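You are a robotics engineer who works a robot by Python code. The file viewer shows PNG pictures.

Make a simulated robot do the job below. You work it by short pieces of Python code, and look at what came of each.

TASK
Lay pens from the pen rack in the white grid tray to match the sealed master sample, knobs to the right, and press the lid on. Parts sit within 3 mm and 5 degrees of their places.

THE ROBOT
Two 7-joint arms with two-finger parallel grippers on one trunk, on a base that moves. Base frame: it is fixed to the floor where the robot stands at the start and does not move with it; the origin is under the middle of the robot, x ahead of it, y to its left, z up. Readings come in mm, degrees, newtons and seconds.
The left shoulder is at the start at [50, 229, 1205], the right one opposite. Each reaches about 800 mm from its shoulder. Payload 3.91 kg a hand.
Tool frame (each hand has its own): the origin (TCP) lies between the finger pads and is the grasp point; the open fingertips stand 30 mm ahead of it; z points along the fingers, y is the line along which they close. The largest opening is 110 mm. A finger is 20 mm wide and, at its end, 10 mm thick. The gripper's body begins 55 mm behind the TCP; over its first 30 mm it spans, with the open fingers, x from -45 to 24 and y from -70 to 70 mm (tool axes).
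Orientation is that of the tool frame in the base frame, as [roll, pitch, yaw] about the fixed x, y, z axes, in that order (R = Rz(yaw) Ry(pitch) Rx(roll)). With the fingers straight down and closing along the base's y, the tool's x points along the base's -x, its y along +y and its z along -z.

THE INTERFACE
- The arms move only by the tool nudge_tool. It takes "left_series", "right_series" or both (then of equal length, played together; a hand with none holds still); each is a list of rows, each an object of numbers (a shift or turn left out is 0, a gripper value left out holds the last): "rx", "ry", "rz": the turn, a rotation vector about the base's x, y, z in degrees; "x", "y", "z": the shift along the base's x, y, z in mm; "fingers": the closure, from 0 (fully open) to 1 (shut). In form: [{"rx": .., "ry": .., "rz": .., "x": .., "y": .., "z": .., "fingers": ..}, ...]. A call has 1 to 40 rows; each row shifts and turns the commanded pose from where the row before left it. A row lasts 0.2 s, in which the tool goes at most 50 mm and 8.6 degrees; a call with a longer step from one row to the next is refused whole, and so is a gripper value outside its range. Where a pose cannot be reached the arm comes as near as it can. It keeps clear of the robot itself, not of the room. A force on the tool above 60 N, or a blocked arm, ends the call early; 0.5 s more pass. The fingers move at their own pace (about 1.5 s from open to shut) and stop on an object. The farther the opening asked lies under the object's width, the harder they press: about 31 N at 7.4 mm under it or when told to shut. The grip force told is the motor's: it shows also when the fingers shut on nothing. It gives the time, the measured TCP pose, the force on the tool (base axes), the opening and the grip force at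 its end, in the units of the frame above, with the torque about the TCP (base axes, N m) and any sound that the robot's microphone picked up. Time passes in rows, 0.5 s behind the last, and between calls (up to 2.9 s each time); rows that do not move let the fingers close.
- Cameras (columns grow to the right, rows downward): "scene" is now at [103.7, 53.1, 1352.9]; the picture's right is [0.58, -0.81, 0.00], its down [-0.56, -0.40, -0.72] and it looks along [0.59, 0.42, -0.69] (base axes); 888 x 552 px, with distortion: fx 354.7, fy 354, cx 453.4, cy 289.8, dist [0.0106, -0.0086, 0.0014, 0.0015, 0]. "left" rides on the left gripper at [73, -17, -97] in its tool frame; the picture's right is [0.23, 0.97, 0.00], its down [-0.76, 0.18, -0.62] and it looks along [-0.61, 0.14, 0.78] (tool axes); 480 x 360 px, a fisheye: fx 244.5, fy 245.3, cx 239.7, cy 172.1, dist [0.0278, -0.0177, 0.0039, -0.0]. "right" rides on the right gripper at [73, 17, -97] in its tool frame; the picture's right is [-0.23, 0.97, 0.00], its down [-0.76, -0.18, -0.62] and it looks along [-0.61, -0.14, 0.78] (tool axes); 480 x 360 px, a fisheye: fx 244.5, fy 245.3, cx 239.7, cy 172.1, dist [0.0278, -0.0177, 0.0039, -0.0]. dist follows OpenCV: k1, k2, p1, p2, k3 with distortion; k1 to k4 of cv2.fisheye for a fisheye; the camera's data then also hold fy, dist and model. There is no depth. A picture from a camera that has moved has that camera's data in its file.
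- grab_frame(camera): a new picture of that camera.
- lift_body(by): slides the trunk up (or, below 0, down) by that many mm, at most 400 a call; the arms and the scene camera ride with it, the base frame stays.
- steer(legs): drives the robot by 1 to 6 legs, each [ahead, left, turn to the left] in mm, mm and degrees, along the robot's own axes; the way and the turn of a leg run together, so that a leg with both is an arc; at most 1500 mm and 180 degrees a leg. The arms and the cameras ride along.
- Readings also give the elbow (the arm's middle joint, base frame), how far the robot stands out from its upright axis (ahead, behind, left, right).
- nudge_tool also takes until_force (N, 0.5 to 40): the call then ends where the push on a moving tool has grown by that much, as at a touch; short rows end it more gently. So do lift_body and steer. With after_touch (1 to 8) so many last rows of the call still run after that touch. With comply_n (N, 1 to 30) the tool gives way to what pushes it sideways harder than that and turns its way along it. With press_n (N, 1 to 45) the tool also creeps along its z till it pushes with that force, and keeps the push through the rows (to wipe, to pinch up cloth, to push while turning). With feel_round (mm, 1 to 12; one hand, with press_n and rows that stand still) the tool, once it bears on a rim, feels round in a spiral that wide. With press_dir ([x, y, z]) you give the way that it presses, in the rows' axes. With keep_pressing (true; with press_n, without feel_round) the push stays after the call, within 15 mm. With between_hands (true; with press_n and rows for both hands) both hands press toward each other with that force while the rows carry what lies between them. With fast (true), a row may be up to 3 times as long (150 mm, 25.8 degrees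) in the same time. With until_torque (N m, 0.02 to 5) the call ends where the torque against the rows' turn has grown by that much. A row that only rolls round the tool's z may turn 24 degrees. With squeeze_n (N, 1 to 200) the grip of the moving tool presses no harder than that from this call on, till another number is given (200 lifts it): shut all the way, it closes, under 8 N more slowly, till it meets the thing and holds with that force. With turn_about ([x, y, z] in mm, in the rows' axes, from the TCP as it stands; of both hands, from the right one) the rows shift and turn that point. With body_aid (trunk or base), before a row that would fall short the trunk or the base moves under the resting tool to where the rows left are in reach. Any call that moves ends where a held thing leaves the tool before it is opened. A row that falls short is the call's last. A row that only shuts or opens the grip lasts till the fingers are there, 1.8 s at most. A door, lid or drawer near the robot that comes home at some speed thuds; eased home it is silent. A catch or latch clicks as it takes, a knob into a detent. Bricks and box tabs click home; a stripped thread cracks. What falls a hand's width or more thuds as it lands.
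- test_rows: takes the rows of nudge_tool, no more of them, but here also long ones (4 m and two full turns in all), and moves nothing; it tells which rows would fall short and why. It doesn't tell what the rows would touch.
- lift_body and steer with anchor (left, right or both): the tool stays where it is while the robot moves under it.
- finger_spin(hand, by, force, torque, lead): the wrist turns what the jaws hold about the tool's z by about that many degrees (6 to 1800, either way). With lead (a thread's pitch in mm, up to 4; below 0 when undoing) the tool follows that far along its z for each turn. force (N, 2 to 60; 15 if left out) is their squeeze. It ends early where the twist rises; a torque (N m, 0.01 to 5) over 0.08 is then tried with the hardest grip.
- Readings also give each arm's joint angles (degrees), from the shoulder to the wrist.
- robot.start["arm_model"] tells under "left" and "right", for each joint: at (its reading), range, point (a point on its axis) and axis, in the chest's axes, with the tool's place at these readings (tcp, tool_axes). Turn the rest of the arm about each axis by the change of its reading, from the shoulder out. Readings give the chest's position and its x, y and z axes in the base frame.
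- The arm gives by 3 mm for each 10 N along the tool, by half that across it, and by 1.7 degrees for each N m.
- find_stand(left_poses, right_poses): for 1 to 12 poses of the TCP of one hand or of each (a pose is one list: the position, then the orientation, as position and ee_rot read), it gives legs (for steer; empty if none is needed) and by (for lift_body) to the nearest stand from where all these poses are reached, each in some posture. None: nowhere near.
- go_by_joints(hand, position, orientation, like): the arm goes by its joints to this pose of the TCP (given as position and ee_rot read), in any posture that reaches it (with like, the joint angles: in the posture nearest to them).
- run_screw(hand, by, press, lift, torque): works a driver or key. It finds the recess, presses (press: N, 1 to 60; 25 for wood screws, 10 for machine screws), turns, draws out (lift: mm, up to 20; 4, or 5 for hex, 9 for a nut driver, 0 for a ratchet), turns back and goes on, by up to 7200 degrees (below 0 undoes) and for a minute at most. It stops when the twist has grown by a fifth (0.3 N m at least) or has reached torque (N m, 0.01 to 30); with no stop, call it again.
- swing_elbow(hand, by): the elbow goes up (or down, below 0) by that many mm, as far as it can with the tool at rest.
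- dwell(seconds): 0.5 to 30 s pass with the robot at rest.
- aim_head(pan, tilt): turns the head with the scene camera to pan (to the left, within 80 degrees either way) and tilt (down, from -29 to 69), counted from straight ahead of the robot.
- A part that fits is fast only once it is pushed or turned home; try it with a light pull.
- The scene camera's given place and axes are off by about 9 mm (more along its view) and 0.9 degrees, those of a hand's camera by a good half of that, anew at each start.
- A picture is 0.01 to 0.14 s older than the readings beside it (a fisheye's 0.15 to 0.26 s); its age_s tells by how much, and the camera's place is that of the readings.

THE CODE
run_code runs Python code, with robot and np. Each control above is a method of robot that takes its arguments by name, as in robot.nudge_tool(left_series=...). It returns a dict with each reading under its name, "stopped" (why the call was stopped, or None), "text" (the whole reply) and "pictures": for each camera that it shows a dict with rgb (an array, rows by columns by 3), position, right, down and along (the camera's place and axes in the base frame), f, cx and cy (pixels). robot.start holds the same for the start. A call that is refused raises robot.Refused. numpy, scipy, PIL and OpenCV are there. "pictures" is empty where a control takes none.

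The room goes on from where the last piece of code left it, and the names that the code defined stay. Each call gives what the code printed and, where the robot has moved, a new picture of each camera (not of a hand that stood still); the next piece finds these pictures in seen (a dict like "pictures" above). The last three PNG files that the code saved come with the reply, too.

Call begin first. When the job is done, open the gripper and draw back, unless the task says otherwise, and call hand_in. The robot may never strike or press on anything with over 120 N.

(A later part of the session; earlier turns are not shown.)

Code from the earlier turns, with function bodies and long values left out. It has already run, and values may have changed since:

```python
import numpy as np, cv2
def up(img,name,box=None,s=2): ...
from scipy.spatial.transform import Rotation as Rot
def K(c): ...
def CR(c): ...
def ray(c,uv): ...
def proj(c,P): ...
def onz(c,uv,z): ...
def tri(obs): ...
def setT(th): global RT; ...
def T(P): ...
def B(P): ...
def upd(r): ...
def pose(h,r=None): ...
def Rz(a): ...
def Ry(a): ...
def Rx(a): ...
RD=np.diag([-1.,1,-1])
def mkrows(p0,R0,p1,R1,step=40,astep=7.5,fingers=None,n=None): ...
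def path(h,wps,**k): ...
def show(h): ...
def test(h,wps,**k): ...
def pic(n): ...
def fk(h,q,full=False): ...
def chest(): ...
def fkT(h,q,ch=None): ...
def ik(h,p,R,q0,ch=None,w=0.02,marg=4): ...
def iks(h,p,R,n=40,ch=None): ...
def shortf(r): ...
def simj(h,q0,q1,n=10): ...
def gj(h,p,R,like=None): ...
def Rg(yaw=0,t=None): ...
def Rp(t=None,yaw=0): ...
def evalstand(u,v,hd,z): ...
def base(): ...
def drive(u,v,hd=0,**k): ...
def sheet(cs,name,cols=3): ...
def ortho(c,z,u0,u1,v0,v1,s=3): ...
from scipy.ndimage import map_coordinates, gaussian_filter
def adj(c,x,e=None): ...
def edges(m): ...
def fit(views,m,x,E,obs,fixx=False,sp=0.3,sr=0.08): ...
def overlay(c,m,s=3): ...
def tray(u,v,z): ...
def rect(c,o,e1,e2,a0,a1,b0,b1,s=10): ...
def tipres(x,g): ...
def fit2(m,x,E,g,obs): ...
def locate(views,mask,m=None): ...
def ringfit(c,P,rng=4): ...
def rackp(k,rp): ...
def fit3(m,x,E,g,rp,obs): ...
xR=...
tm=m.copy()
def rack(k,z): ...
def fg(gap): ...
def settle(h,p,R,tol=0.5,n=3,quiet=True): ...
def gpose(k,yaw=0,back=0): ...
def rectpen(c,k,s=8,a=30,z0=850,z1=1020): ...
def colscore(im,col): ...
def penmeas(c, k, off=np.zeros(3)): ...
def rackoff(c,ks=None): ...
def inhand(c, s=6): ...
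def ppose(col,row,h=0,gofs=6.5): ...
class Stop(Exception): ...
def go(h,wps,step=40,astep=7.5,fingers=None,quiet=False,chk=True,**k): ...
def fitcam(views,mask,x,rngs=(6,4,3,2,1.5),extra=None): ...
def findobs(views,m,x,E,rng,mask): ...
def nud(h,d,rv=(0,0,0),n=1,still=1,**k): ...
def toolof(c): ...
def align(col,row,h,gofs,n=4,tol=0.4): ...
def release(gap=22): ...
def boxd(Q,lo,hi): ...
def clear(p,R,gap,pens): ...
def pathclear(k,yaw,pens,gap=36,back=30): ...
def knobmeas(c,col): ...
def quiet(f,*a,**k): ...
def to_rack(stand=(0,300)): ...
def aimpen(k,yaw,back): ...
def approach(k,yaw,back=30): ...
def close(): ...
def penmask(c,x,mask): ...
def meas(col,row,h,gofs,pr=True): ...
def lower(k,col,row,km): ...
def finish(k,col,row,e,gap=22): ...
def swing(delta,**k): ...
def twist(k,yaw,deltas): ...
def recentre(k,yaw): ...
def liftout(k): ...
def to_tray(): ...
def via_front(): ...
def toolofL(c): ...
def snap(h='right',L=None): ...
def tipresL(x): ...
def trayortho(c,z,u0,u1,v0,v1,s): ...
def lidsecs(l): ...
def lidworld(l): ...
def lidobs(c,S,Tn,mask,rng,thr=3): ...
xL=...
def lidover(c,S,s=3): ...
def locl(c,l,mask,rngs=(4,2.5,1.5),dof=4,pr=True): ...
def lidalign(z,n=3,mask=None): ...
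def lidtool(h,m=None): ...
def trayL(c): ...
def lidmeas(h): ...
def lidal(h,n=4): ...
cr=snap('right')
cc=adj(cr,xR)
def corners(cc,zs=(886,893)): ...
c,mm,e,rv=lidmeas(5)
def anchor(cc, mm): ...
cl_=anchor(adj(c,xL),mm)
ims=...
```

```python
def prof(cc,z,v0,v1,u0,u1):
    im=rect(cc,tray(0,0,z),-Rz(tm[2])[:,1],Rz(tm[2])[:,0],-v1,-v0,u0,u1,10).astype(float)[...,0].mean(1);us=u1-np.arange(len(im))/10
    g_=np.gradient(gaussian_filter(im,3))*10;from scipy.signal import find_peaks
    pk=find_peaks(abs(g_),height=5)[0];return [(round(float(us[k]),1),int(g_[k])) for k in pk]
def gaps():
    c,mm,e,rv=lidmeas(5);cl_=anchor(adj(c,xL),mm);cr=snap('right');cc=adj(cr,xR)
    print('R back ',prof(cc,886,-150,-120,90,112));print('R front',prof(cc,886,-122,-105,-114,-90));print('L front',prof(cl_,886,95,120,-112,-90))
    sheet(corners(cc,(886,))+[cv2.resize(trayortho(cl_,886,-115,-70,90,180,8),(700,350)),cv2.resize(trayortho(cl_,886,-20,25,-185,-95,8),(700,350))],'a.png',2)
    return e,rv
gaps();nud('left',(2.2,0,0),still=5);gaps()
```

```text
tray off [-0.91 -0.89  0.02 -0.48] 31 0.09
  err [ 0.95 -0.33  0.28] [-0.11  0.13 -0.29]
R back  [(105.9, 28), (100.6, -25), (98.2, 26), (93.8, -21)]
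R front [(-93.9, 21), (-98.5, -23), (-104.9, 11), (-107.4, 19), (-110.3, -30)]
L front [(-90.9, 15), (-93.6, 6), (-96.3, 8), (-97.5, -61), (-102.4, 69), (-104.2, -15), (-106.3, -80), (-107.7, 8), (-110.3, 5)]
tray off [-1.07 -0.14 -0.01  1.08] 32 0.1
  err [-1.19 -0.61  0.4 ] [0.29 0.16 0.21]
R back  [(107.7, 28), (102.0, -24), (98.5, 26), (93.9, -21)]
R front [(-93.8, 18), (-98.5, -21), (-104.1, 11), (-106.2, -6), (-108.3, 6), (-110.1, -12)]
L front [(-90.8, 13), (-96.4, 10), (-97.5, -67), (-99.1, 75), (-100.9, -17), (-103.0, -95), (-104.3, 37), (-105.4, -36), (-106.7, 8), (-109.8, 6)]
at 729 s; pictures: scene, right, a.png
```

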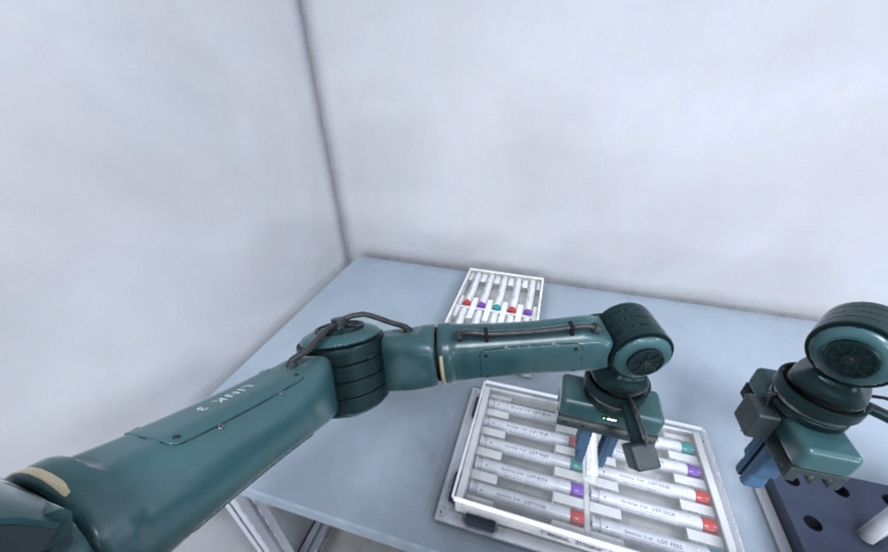

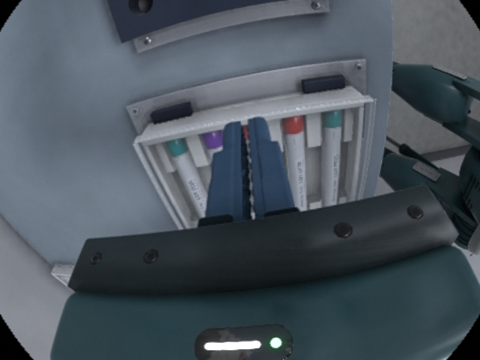

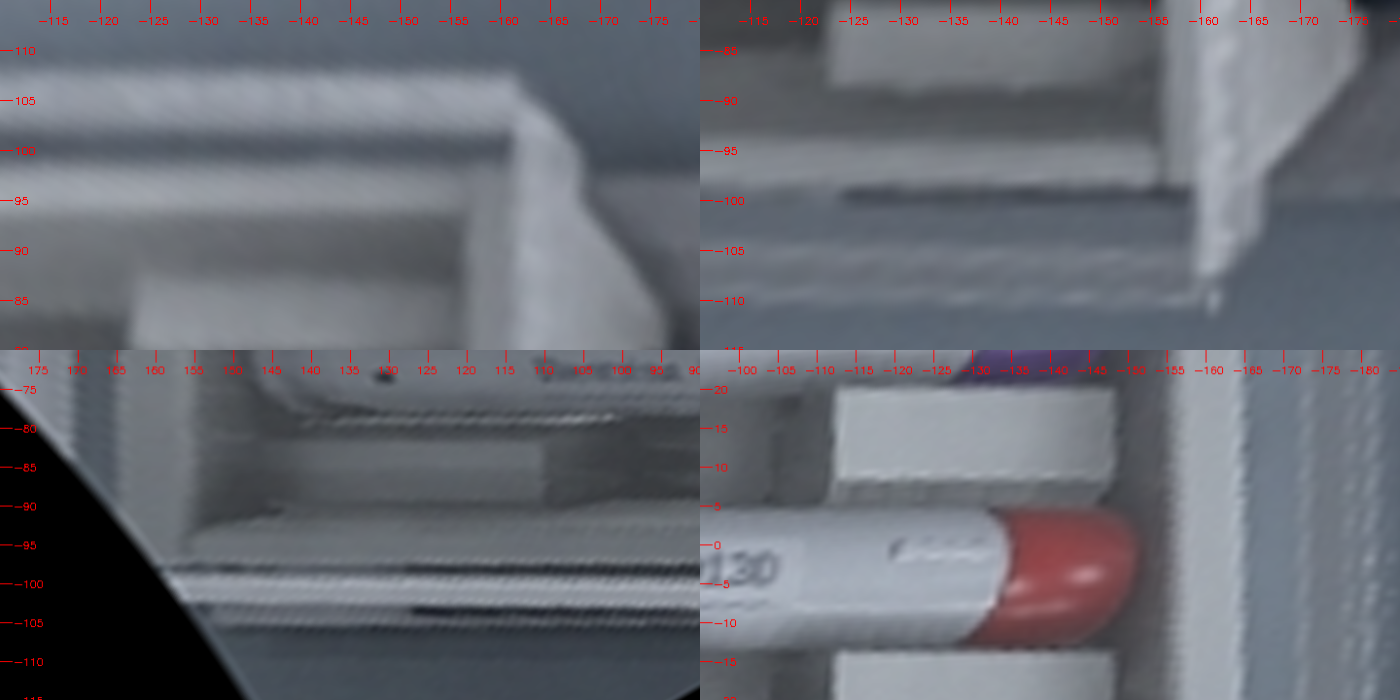

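```python
nud('left',(.3,-.4,-2),(.15,.08,.3),still=5);gaps();show('left')
```

```text
tray off [-1.86 -0.3   0.03  0.43] 35 0.08
  err [-1.48  0.52  1.99] [-0.12  0.05 -0.27]
R back  [(107.3, 24), (101.6, -25), (98.5, 26), (93.9, -19)]
R front [(-93.8, 18), (-98.5, -21), (-101.6, 11), (-104.0, 17), (-106.8, -26)]
L front [(-91.2, 13), (-93.4, 5), (-96.3, 7), (-97.4, -60), (-99.6, 73), (-101.4, -17), (-103.4, -76), (-104.4, 8), (-105.1, -33), (-106.4, 8), (-109.5, 6)]
left p [583.11 340.42 926.8 ] x [-1.    0.02  0.  ] z [ 0.  0. -1.] gap 15.3 gf 30.6 F [ 0.37 -0.16 -1.6 ] q [68.2, -2.4, -79.1, 75.6, 65.9, -95.4, 73.6] elb [ 488.61  622.17 1096.1 ] stop None
at 730 s; pictures: scene, a.png
```

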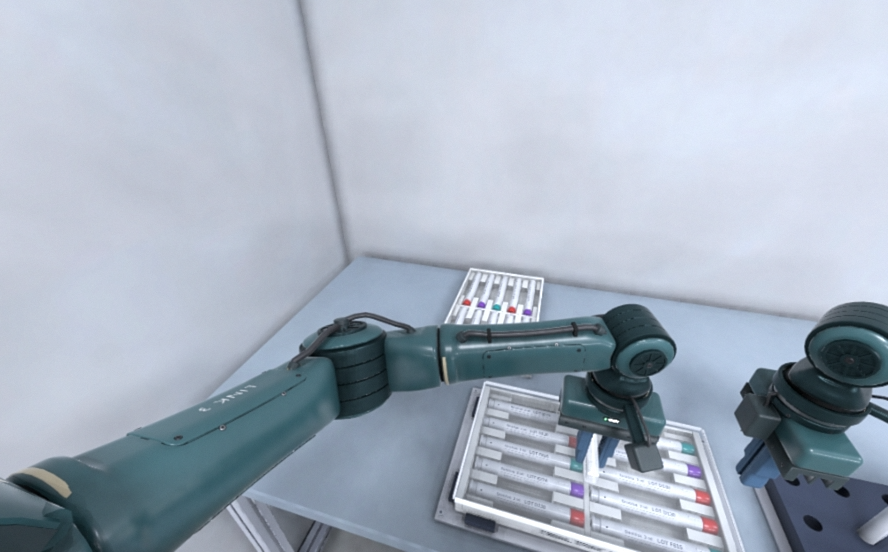

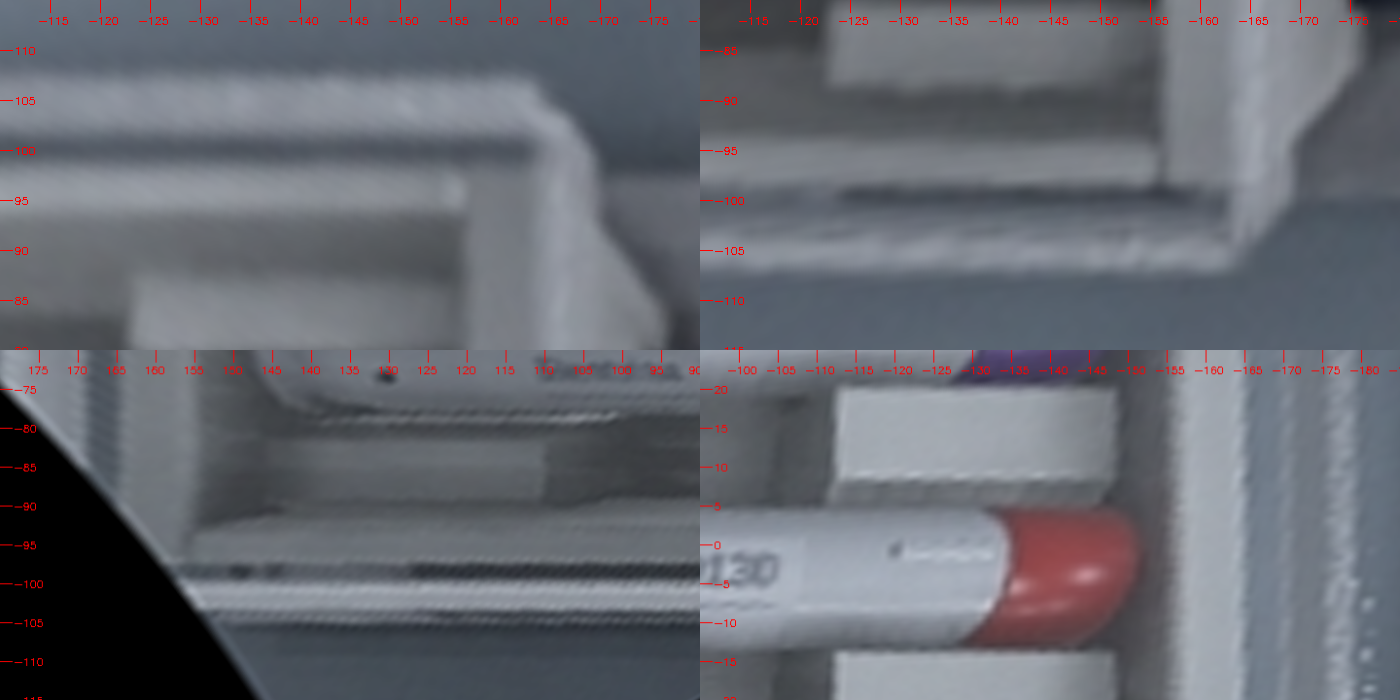

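```python
r=nud('left',(0,0,-10),n=20,still=0,until_force=4);print(r['text'].split('head pan')[1]);r=upd(robot.dwell(seconds=.7));show('left');print(r['left_wrist_torque'])
gaps()
```

```text
, tilt: [15.0, 35.1]
heard: snap
stopped in row 20 (left hand): the force on the tool changed by as much as was asked; the commanded pose now lies on the row's line, as far along as the tool got
left p [582.77 340.9  917.9 ] x [-1.    0.02  0.  ] z [-0. -0. -1.] gap 15.3 gf 31.0 F [ 0.2  -1.29  0.4 ] q [67.4, -2.2, -79.4, 75.2, 65.4, -94.5, 73.2] elb [ 483.38  625.43 1092.4 ] stop None
[0.29, -0.23, -0.03]
tray off [-1.92 -0.21  0.1   0.3 ] 37 0.08
  err [-1.8  -0.62  9.98] [ 0.11 -0.16 -0.32]
R back  [(102.8, 27), (97.2, 7), (94.0, -23)]
R front [(-93.9, 25), (-98.3, -20), (-102.4, -19)]
L front [(-91.4, 13), (-93.6, 12), (-97.1, -10), (-98.1, 42), (-99.2, -16), (-101.2, -103), (-103.4, 48), (-104.7, -38), (-106.0, 9), (-108.8, 5)]
at 735 s; pictures: scene, left, a.png
```

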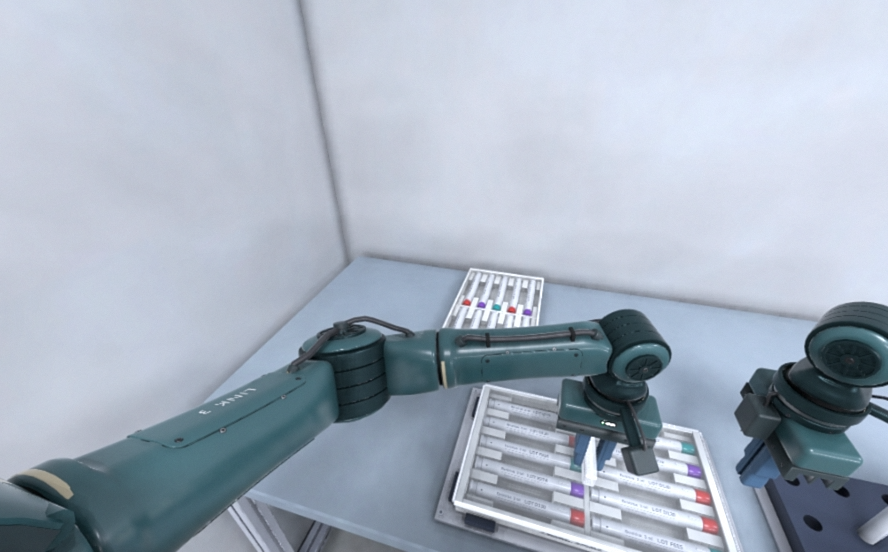

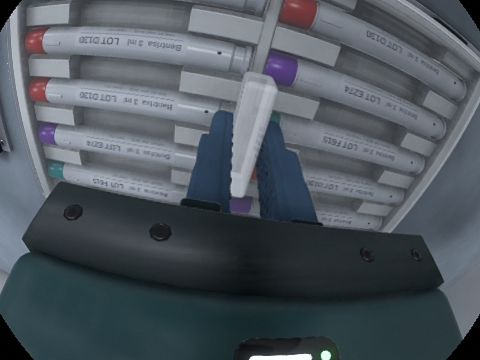

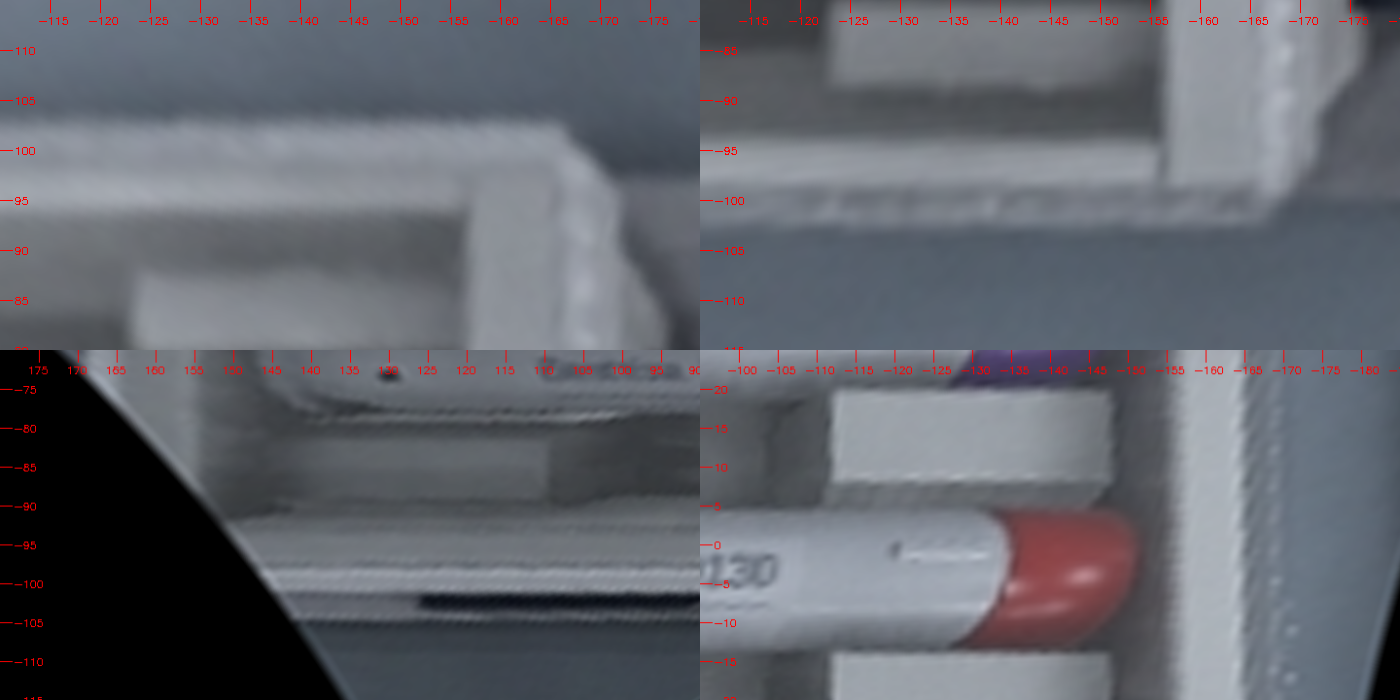

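```python
def tail(r): print('   ',r['text'].split('head pan, tilt: ')[1].replace('\n',' | ')[:260])
r=upd(robot.nudge_tool(left_series=[{'x':0.}]*12,press_n=20));show('left');tail(r);print(r['left_wrist_torque'])
r=upd(robot.dwell(seconds=.7));show('left');c,mm,e,rv=lidmeas(-5)
```

```text
left p [582.77 340.9  917.9 ] x [-1.    0.02  0.  ] z [-0. -0. -1.] gap 15.3 gf 30.6 F [ 0.42  2.98 20.2 ] q [67.3, -2.3, -79.3, 74.8, 65.2, -94.5, 72.9] elb [ 483.83  624.46 1092.3 ] stop None
    [15.0, 35.1]
[0.24, 0.16, 0.03]
left p [582.73 340.8  917.9 ] x [-1.    0.02  0.  ] z [-0. -0. -1.] gap 15.3 gf 31.1 F [ 0.53  3.48 20.  ] q [67.3, -2.3, -79.3, 74.8, 65.2, -94.5, 72.9] elb [ 483.83  624.46 1092.3 ] stop None
tray off [-1.93 -0.36  0.1   0.28] 37 0.09
  err [-1.79 -0.62 -0.04] [ 0.16 -0.14 -0.34]
at 739 s; pictures: scene
```

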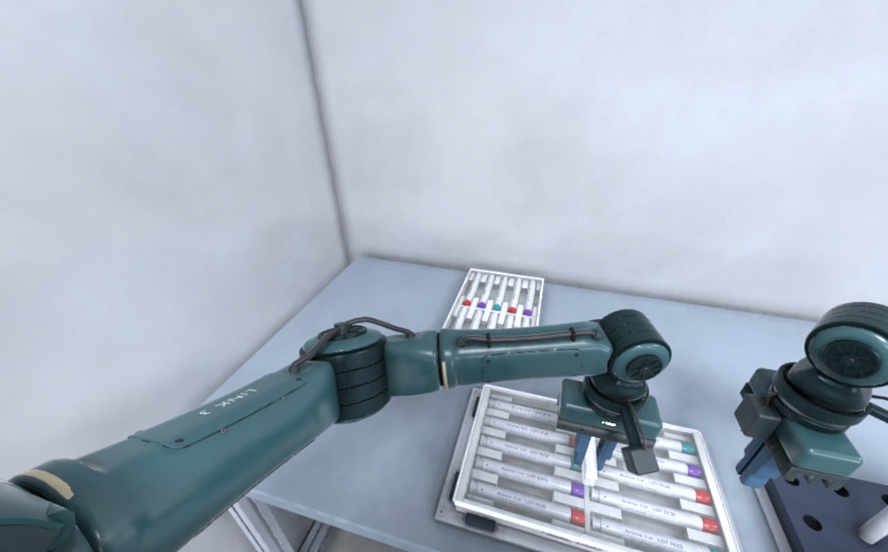

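```python
def fz(): 
    r=upd(robot.dwell(seconds=.8));return T(r['left_force'])
r=nud('left',(0,0,4),n=8,still=0);tail(r);print(fz())
for i in range(8):
    r=nud('left',(0,0,.8),n=2,still=0);F=fz();c,mm,e,rv=quiet(lidmeas,-5);print(i,F,'tool above seat, seen against tray',round(-e[2],2),'z',pose('left')[0][2],'heard' in r['text'])
    if F[2]<-3.3 or -e[2]>1.2: break
```

```text
[15.0, 35.1]
[ 0.46  2.31 10.7 ]
0 [0.29 2.17 7.8 ] tool above seat, seen against tray 0.02 z 917.9 False
1 [0.43 1.23 6.1 ] tool above seat, seen against tray 0.03 z 917.9 False
2 [1.27 1.41 7.8 ] tool above seat, seen against tray 0.02 z 917.9 False
3 [-1.71  0.09  3.1 ] tool above seat, seen against tray 0.03 z 917.9 False
4 [-1.68 -0.36  2.9 ] tool above seat, seen against tray 0.02 z 917.9 False
5 [-1.49 -0.66  3.  ] tool above seat, seen against tray 0.03 z 917.9 False
6 [2.08 1.28 0.4 ] tool above seat, seen against tray 0.02 z 917.9 False
7 [-0.33  1.24 -2.3 ] tool above seat, seen against tray -0.0 z 917.9 False
at 752 s; pictures: scene
```

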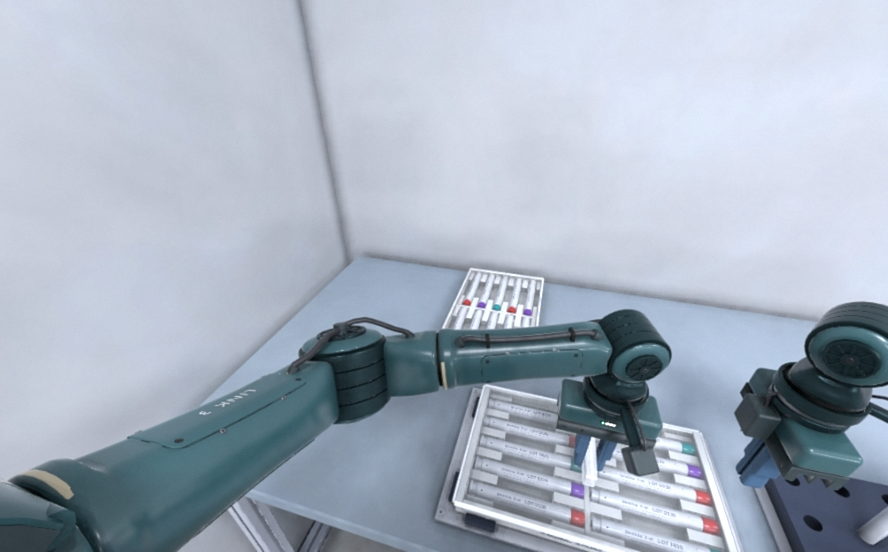

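```python
for i in range(3):
    r=nud('left',(0,0,.8),n=2,still=0);F=fz();c,mm,e,rv=quiet(lidmeas,-5);print(i,F,'tool above seat, seen against tray',round(-e[2],2),'z',pose('left')[0][2],'heard' in r['text'])
    if F[2]<-3.6 or -e[2]>1.0: break
```

```text
0 [-0.41 -0.69 -5.7 ] tool above seat, seen against tray -0.02 z 918.2 False
at 753 s; pictures: scene
```

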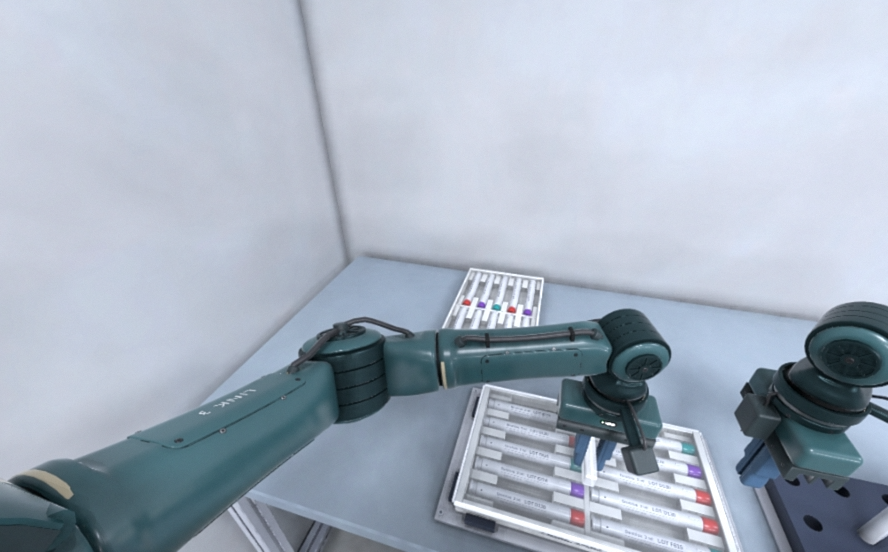

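```python
nud('left',(0,0,-2.5),n=5,still=1)
r=upd(robot.nudge_tool(left_series=[{'x':0.}]*10,press_n=20));show('left');tail(r)
for i in range(10):
    F=fz()
    if F[2]<3.5: break
    nud('left',(0,0,min(4,(F[2]-1.5)*.35)),n=4,still=0)
print(F)
r=upd(robot.nudge_tool(left_series=[{'fingers':fg(45)},{'x':0.},{'x':0.}]));show('left');tail(r)
r=nud('left',(0,0,40),n=8,still=0,until_force=6);show('left');tail(r)
go('right',[((570,130,1090),None),((540,60,1130),RD)],fingers=0)
go('left',[((580,341,1010),None),((555,345,1050),Rz(10)@RD)],fingers=0);upd(robot.dwell(seconds=1))
cZ=snap('left');up(cZ['rgb'],'a.png',(40,0,440,220),3.5)
```

```text
left p [582.19 340.82 917.9 ] x [-1.    0.02  0.  ] z [-0. -0. -1.] gap 15.3 gf 31.2 F [-1.01  2.95 18.9 ] q [67.0, -2.3, -79.0, 75.0, 64.9, -94.7, 72.9] elb [ 487.39  628.37 1091.3 ] stop None
    [15.0, 35.1]
[-1.24 -0.33  2.2 ]
left p [582.23 340.91 918.  ] x [-1.    0.02  0.  ] z [-0.   -0.01 -1.  ] gap 44.4 gf 0.0 F [-0.51  0.33  0.2 ] q [66.9, -2.2, -78.8, 75.4, 64.8, -94.9, 73.1] elb [ 480.92  627.04 1089.4 ] stop None
    [15.0, 35.1]
left p [581.02 340.89 957.3 ] x [-1.    0.02  0.  ] z [-0. -0. -1.] gap 44.4 gf 0.0 F [0.14 0.81 0.5 ] q [69.9, -2.2, -75.9, 77.7, 67.1, -99.2, 74.4] elb [ 493.7   625.84 1105.7 ] stop None
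    [15.0, 35.1]
right p [ 539.38   61.31 1130.2 ] x [-1. -0. -0.] z [ 0.  0. -1.] gap 110.3 gf 0.0 F [ 0.28 -0.12  0.2 ] q [116.4, 74.2, -98.9, 109.3, 102.4, -102.8, 35.7] elb [ 291.46  -95.33 1250.6 ] stop None
left p [ 555.47  343.06 1048.5 ] x [-0.98 -0.17 -0.  ] z [ 0. -0. -1.] gap 109.8 gf 0.1 F [ 0.13 -0.71 -0.1 ] q [84.9, -0.4, -78.2, 85.3, 83.6, -101.4, 94.7] elb [ 508.12  631.68 1181.7 ] stop None
at 773 s; pictures: scene, right, left, a.png
```

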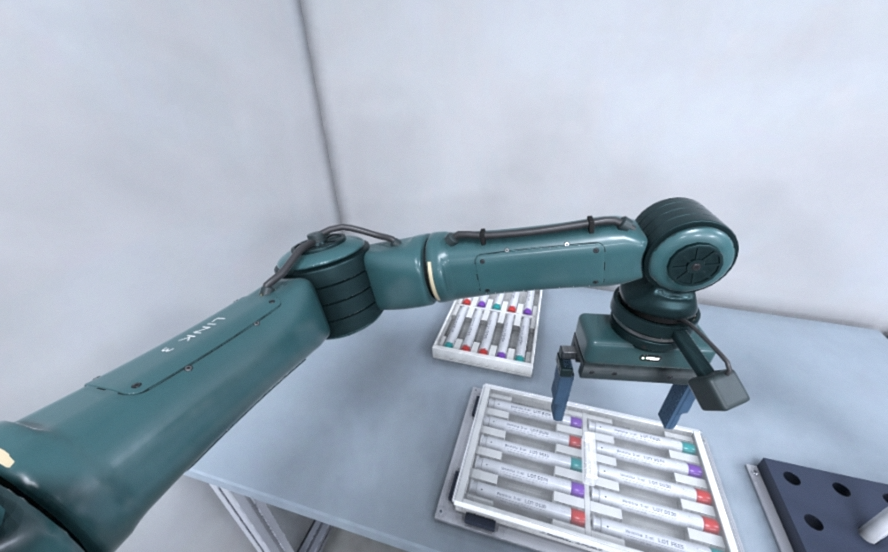

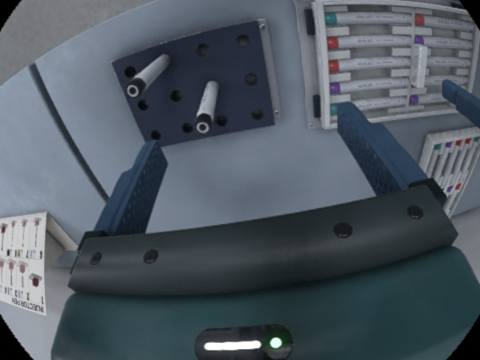

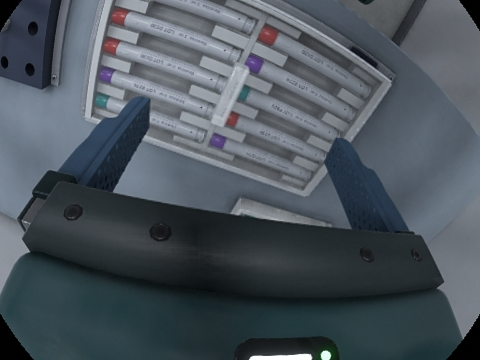

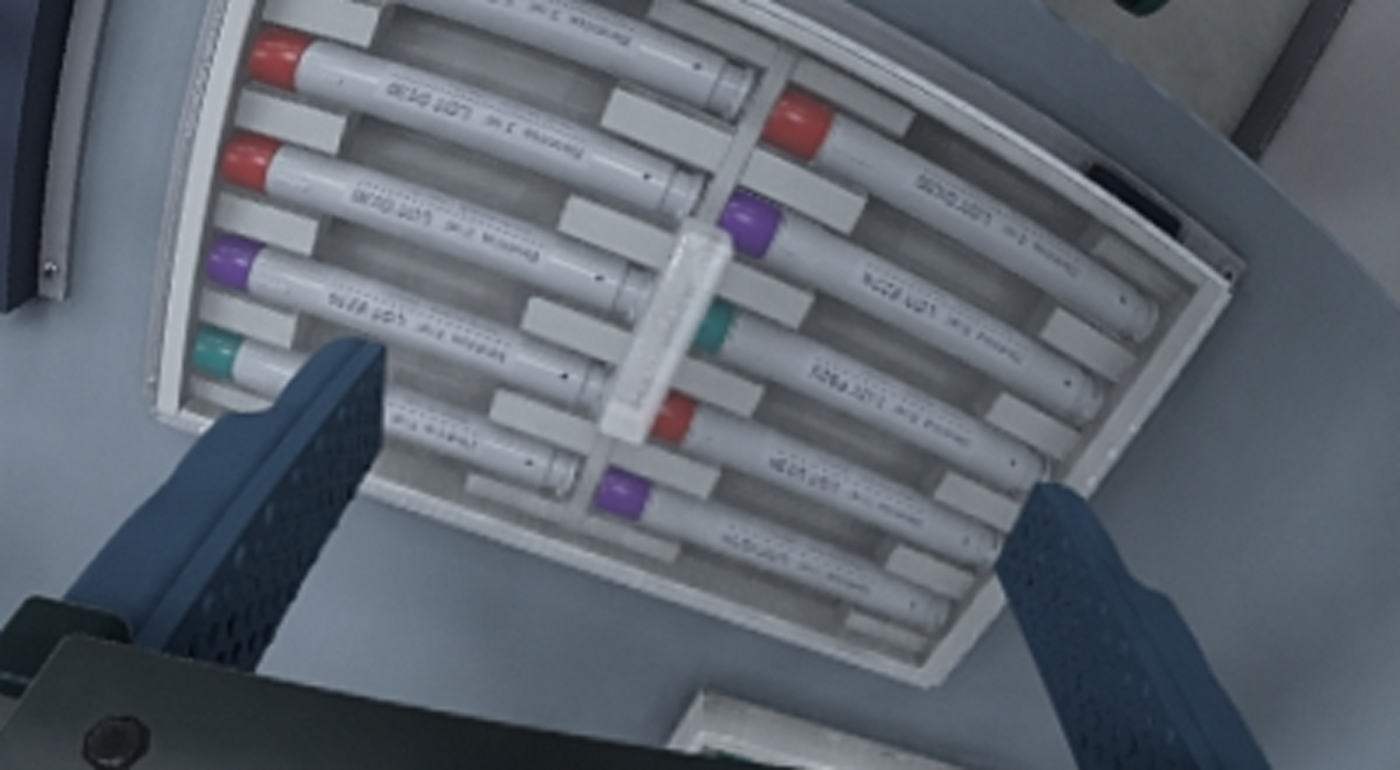

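```python
go('left',[((560,600,1100),RD)])
drive(-20,330)
r=upd(robot.aim_head(pan=3,tilt=38));c=pic('scene')
q=proj(c,B([[1000,700,860],[450,-150,860],[450,600,860],[650,-150,1010]]));print(q)
up(c['rgb'],'a.png',(240,180,840,480),2.6);show('left');show('right')
```

```text
left p [ 558.8   602.77 1099.5 ] x [-1. -0. -0.] z [ 0. -0. -1.] gap 109.8 gf 0.1 F [ 0.25 -0.43  0.4 ] q [90.5, 45.6, -75.5, 112.4, 96.1, -103.5, 67.7] elb [ 431.21  865.32 1216.5 ] stop None
base [-22.37 332.5   -0.3 ] None
[[343.06 234.48]
 [768.9  416.74]
 [305.32 396.43]
 [741.51 267.78]]
left p [ 388.67  502.17 1099.6 ] x [-1.  0.  0.] z [-0. -0. -1.] gap 109.8 gf 0.1 F [-0.59  0.15 -0.5 ] q [90.6, 45.5, -75.5, 112.3, 96.1, -103.6, 67.9] elb [ 259.69  763.25 1217.5 ] stop None
right p [ 365.83  -38.14 1129.3 ] x [-1.  0. -0.] z [ 0.  0. -1.] gap 110.3 gf 0.1 F [ 0.21  0.24 -0.3 ] q [114.8, 74.6, -98.0, 109.7, 101.8, -102.5, 35.7] elb [ 114.51 -198.09 1253.2 ] stop None
at 778 s; pictures: scene, right, left, a.png
```

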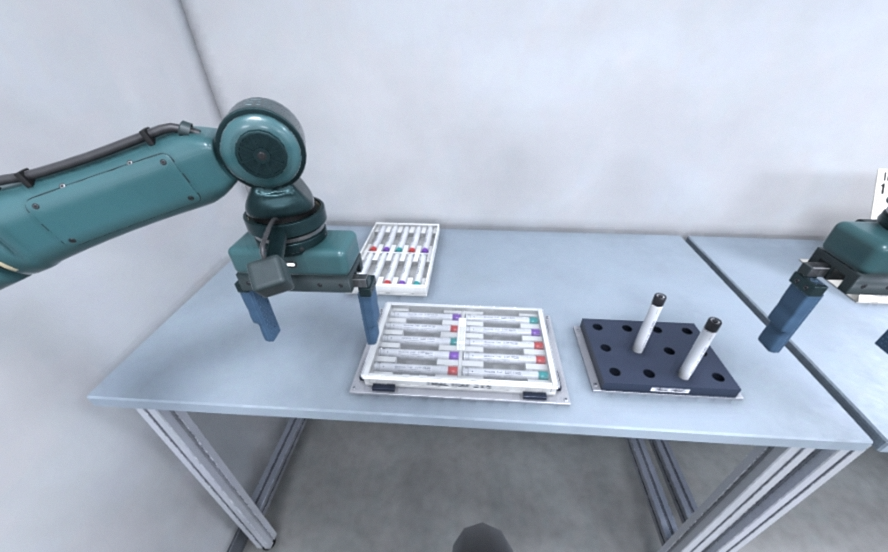

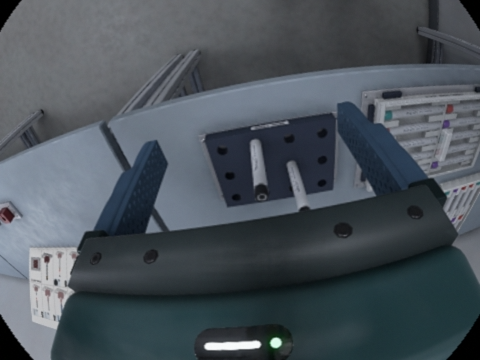

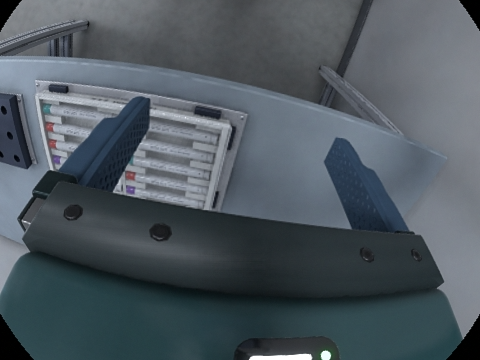

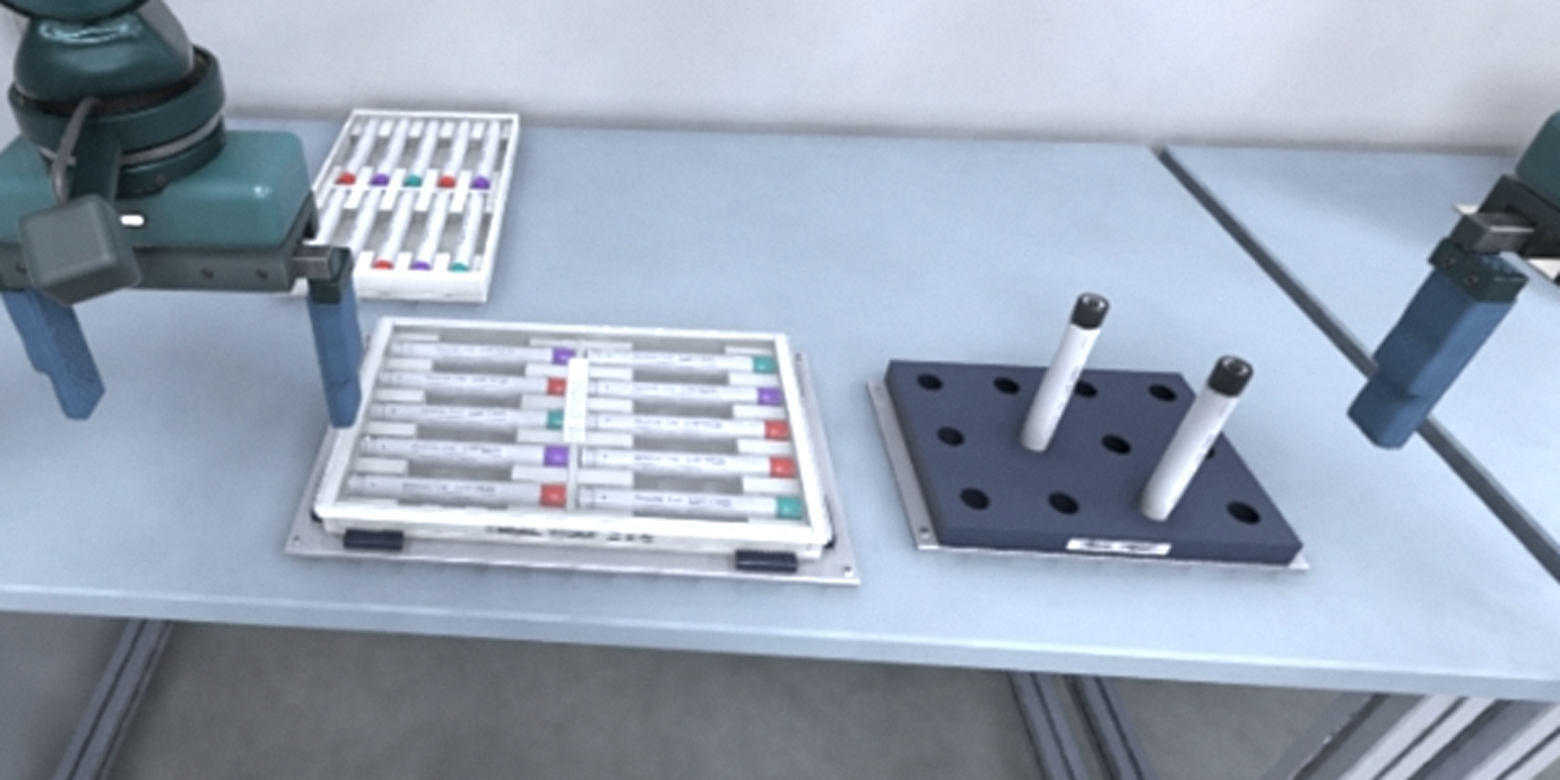

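Request:
hand_in()

```text
Handed in.
```

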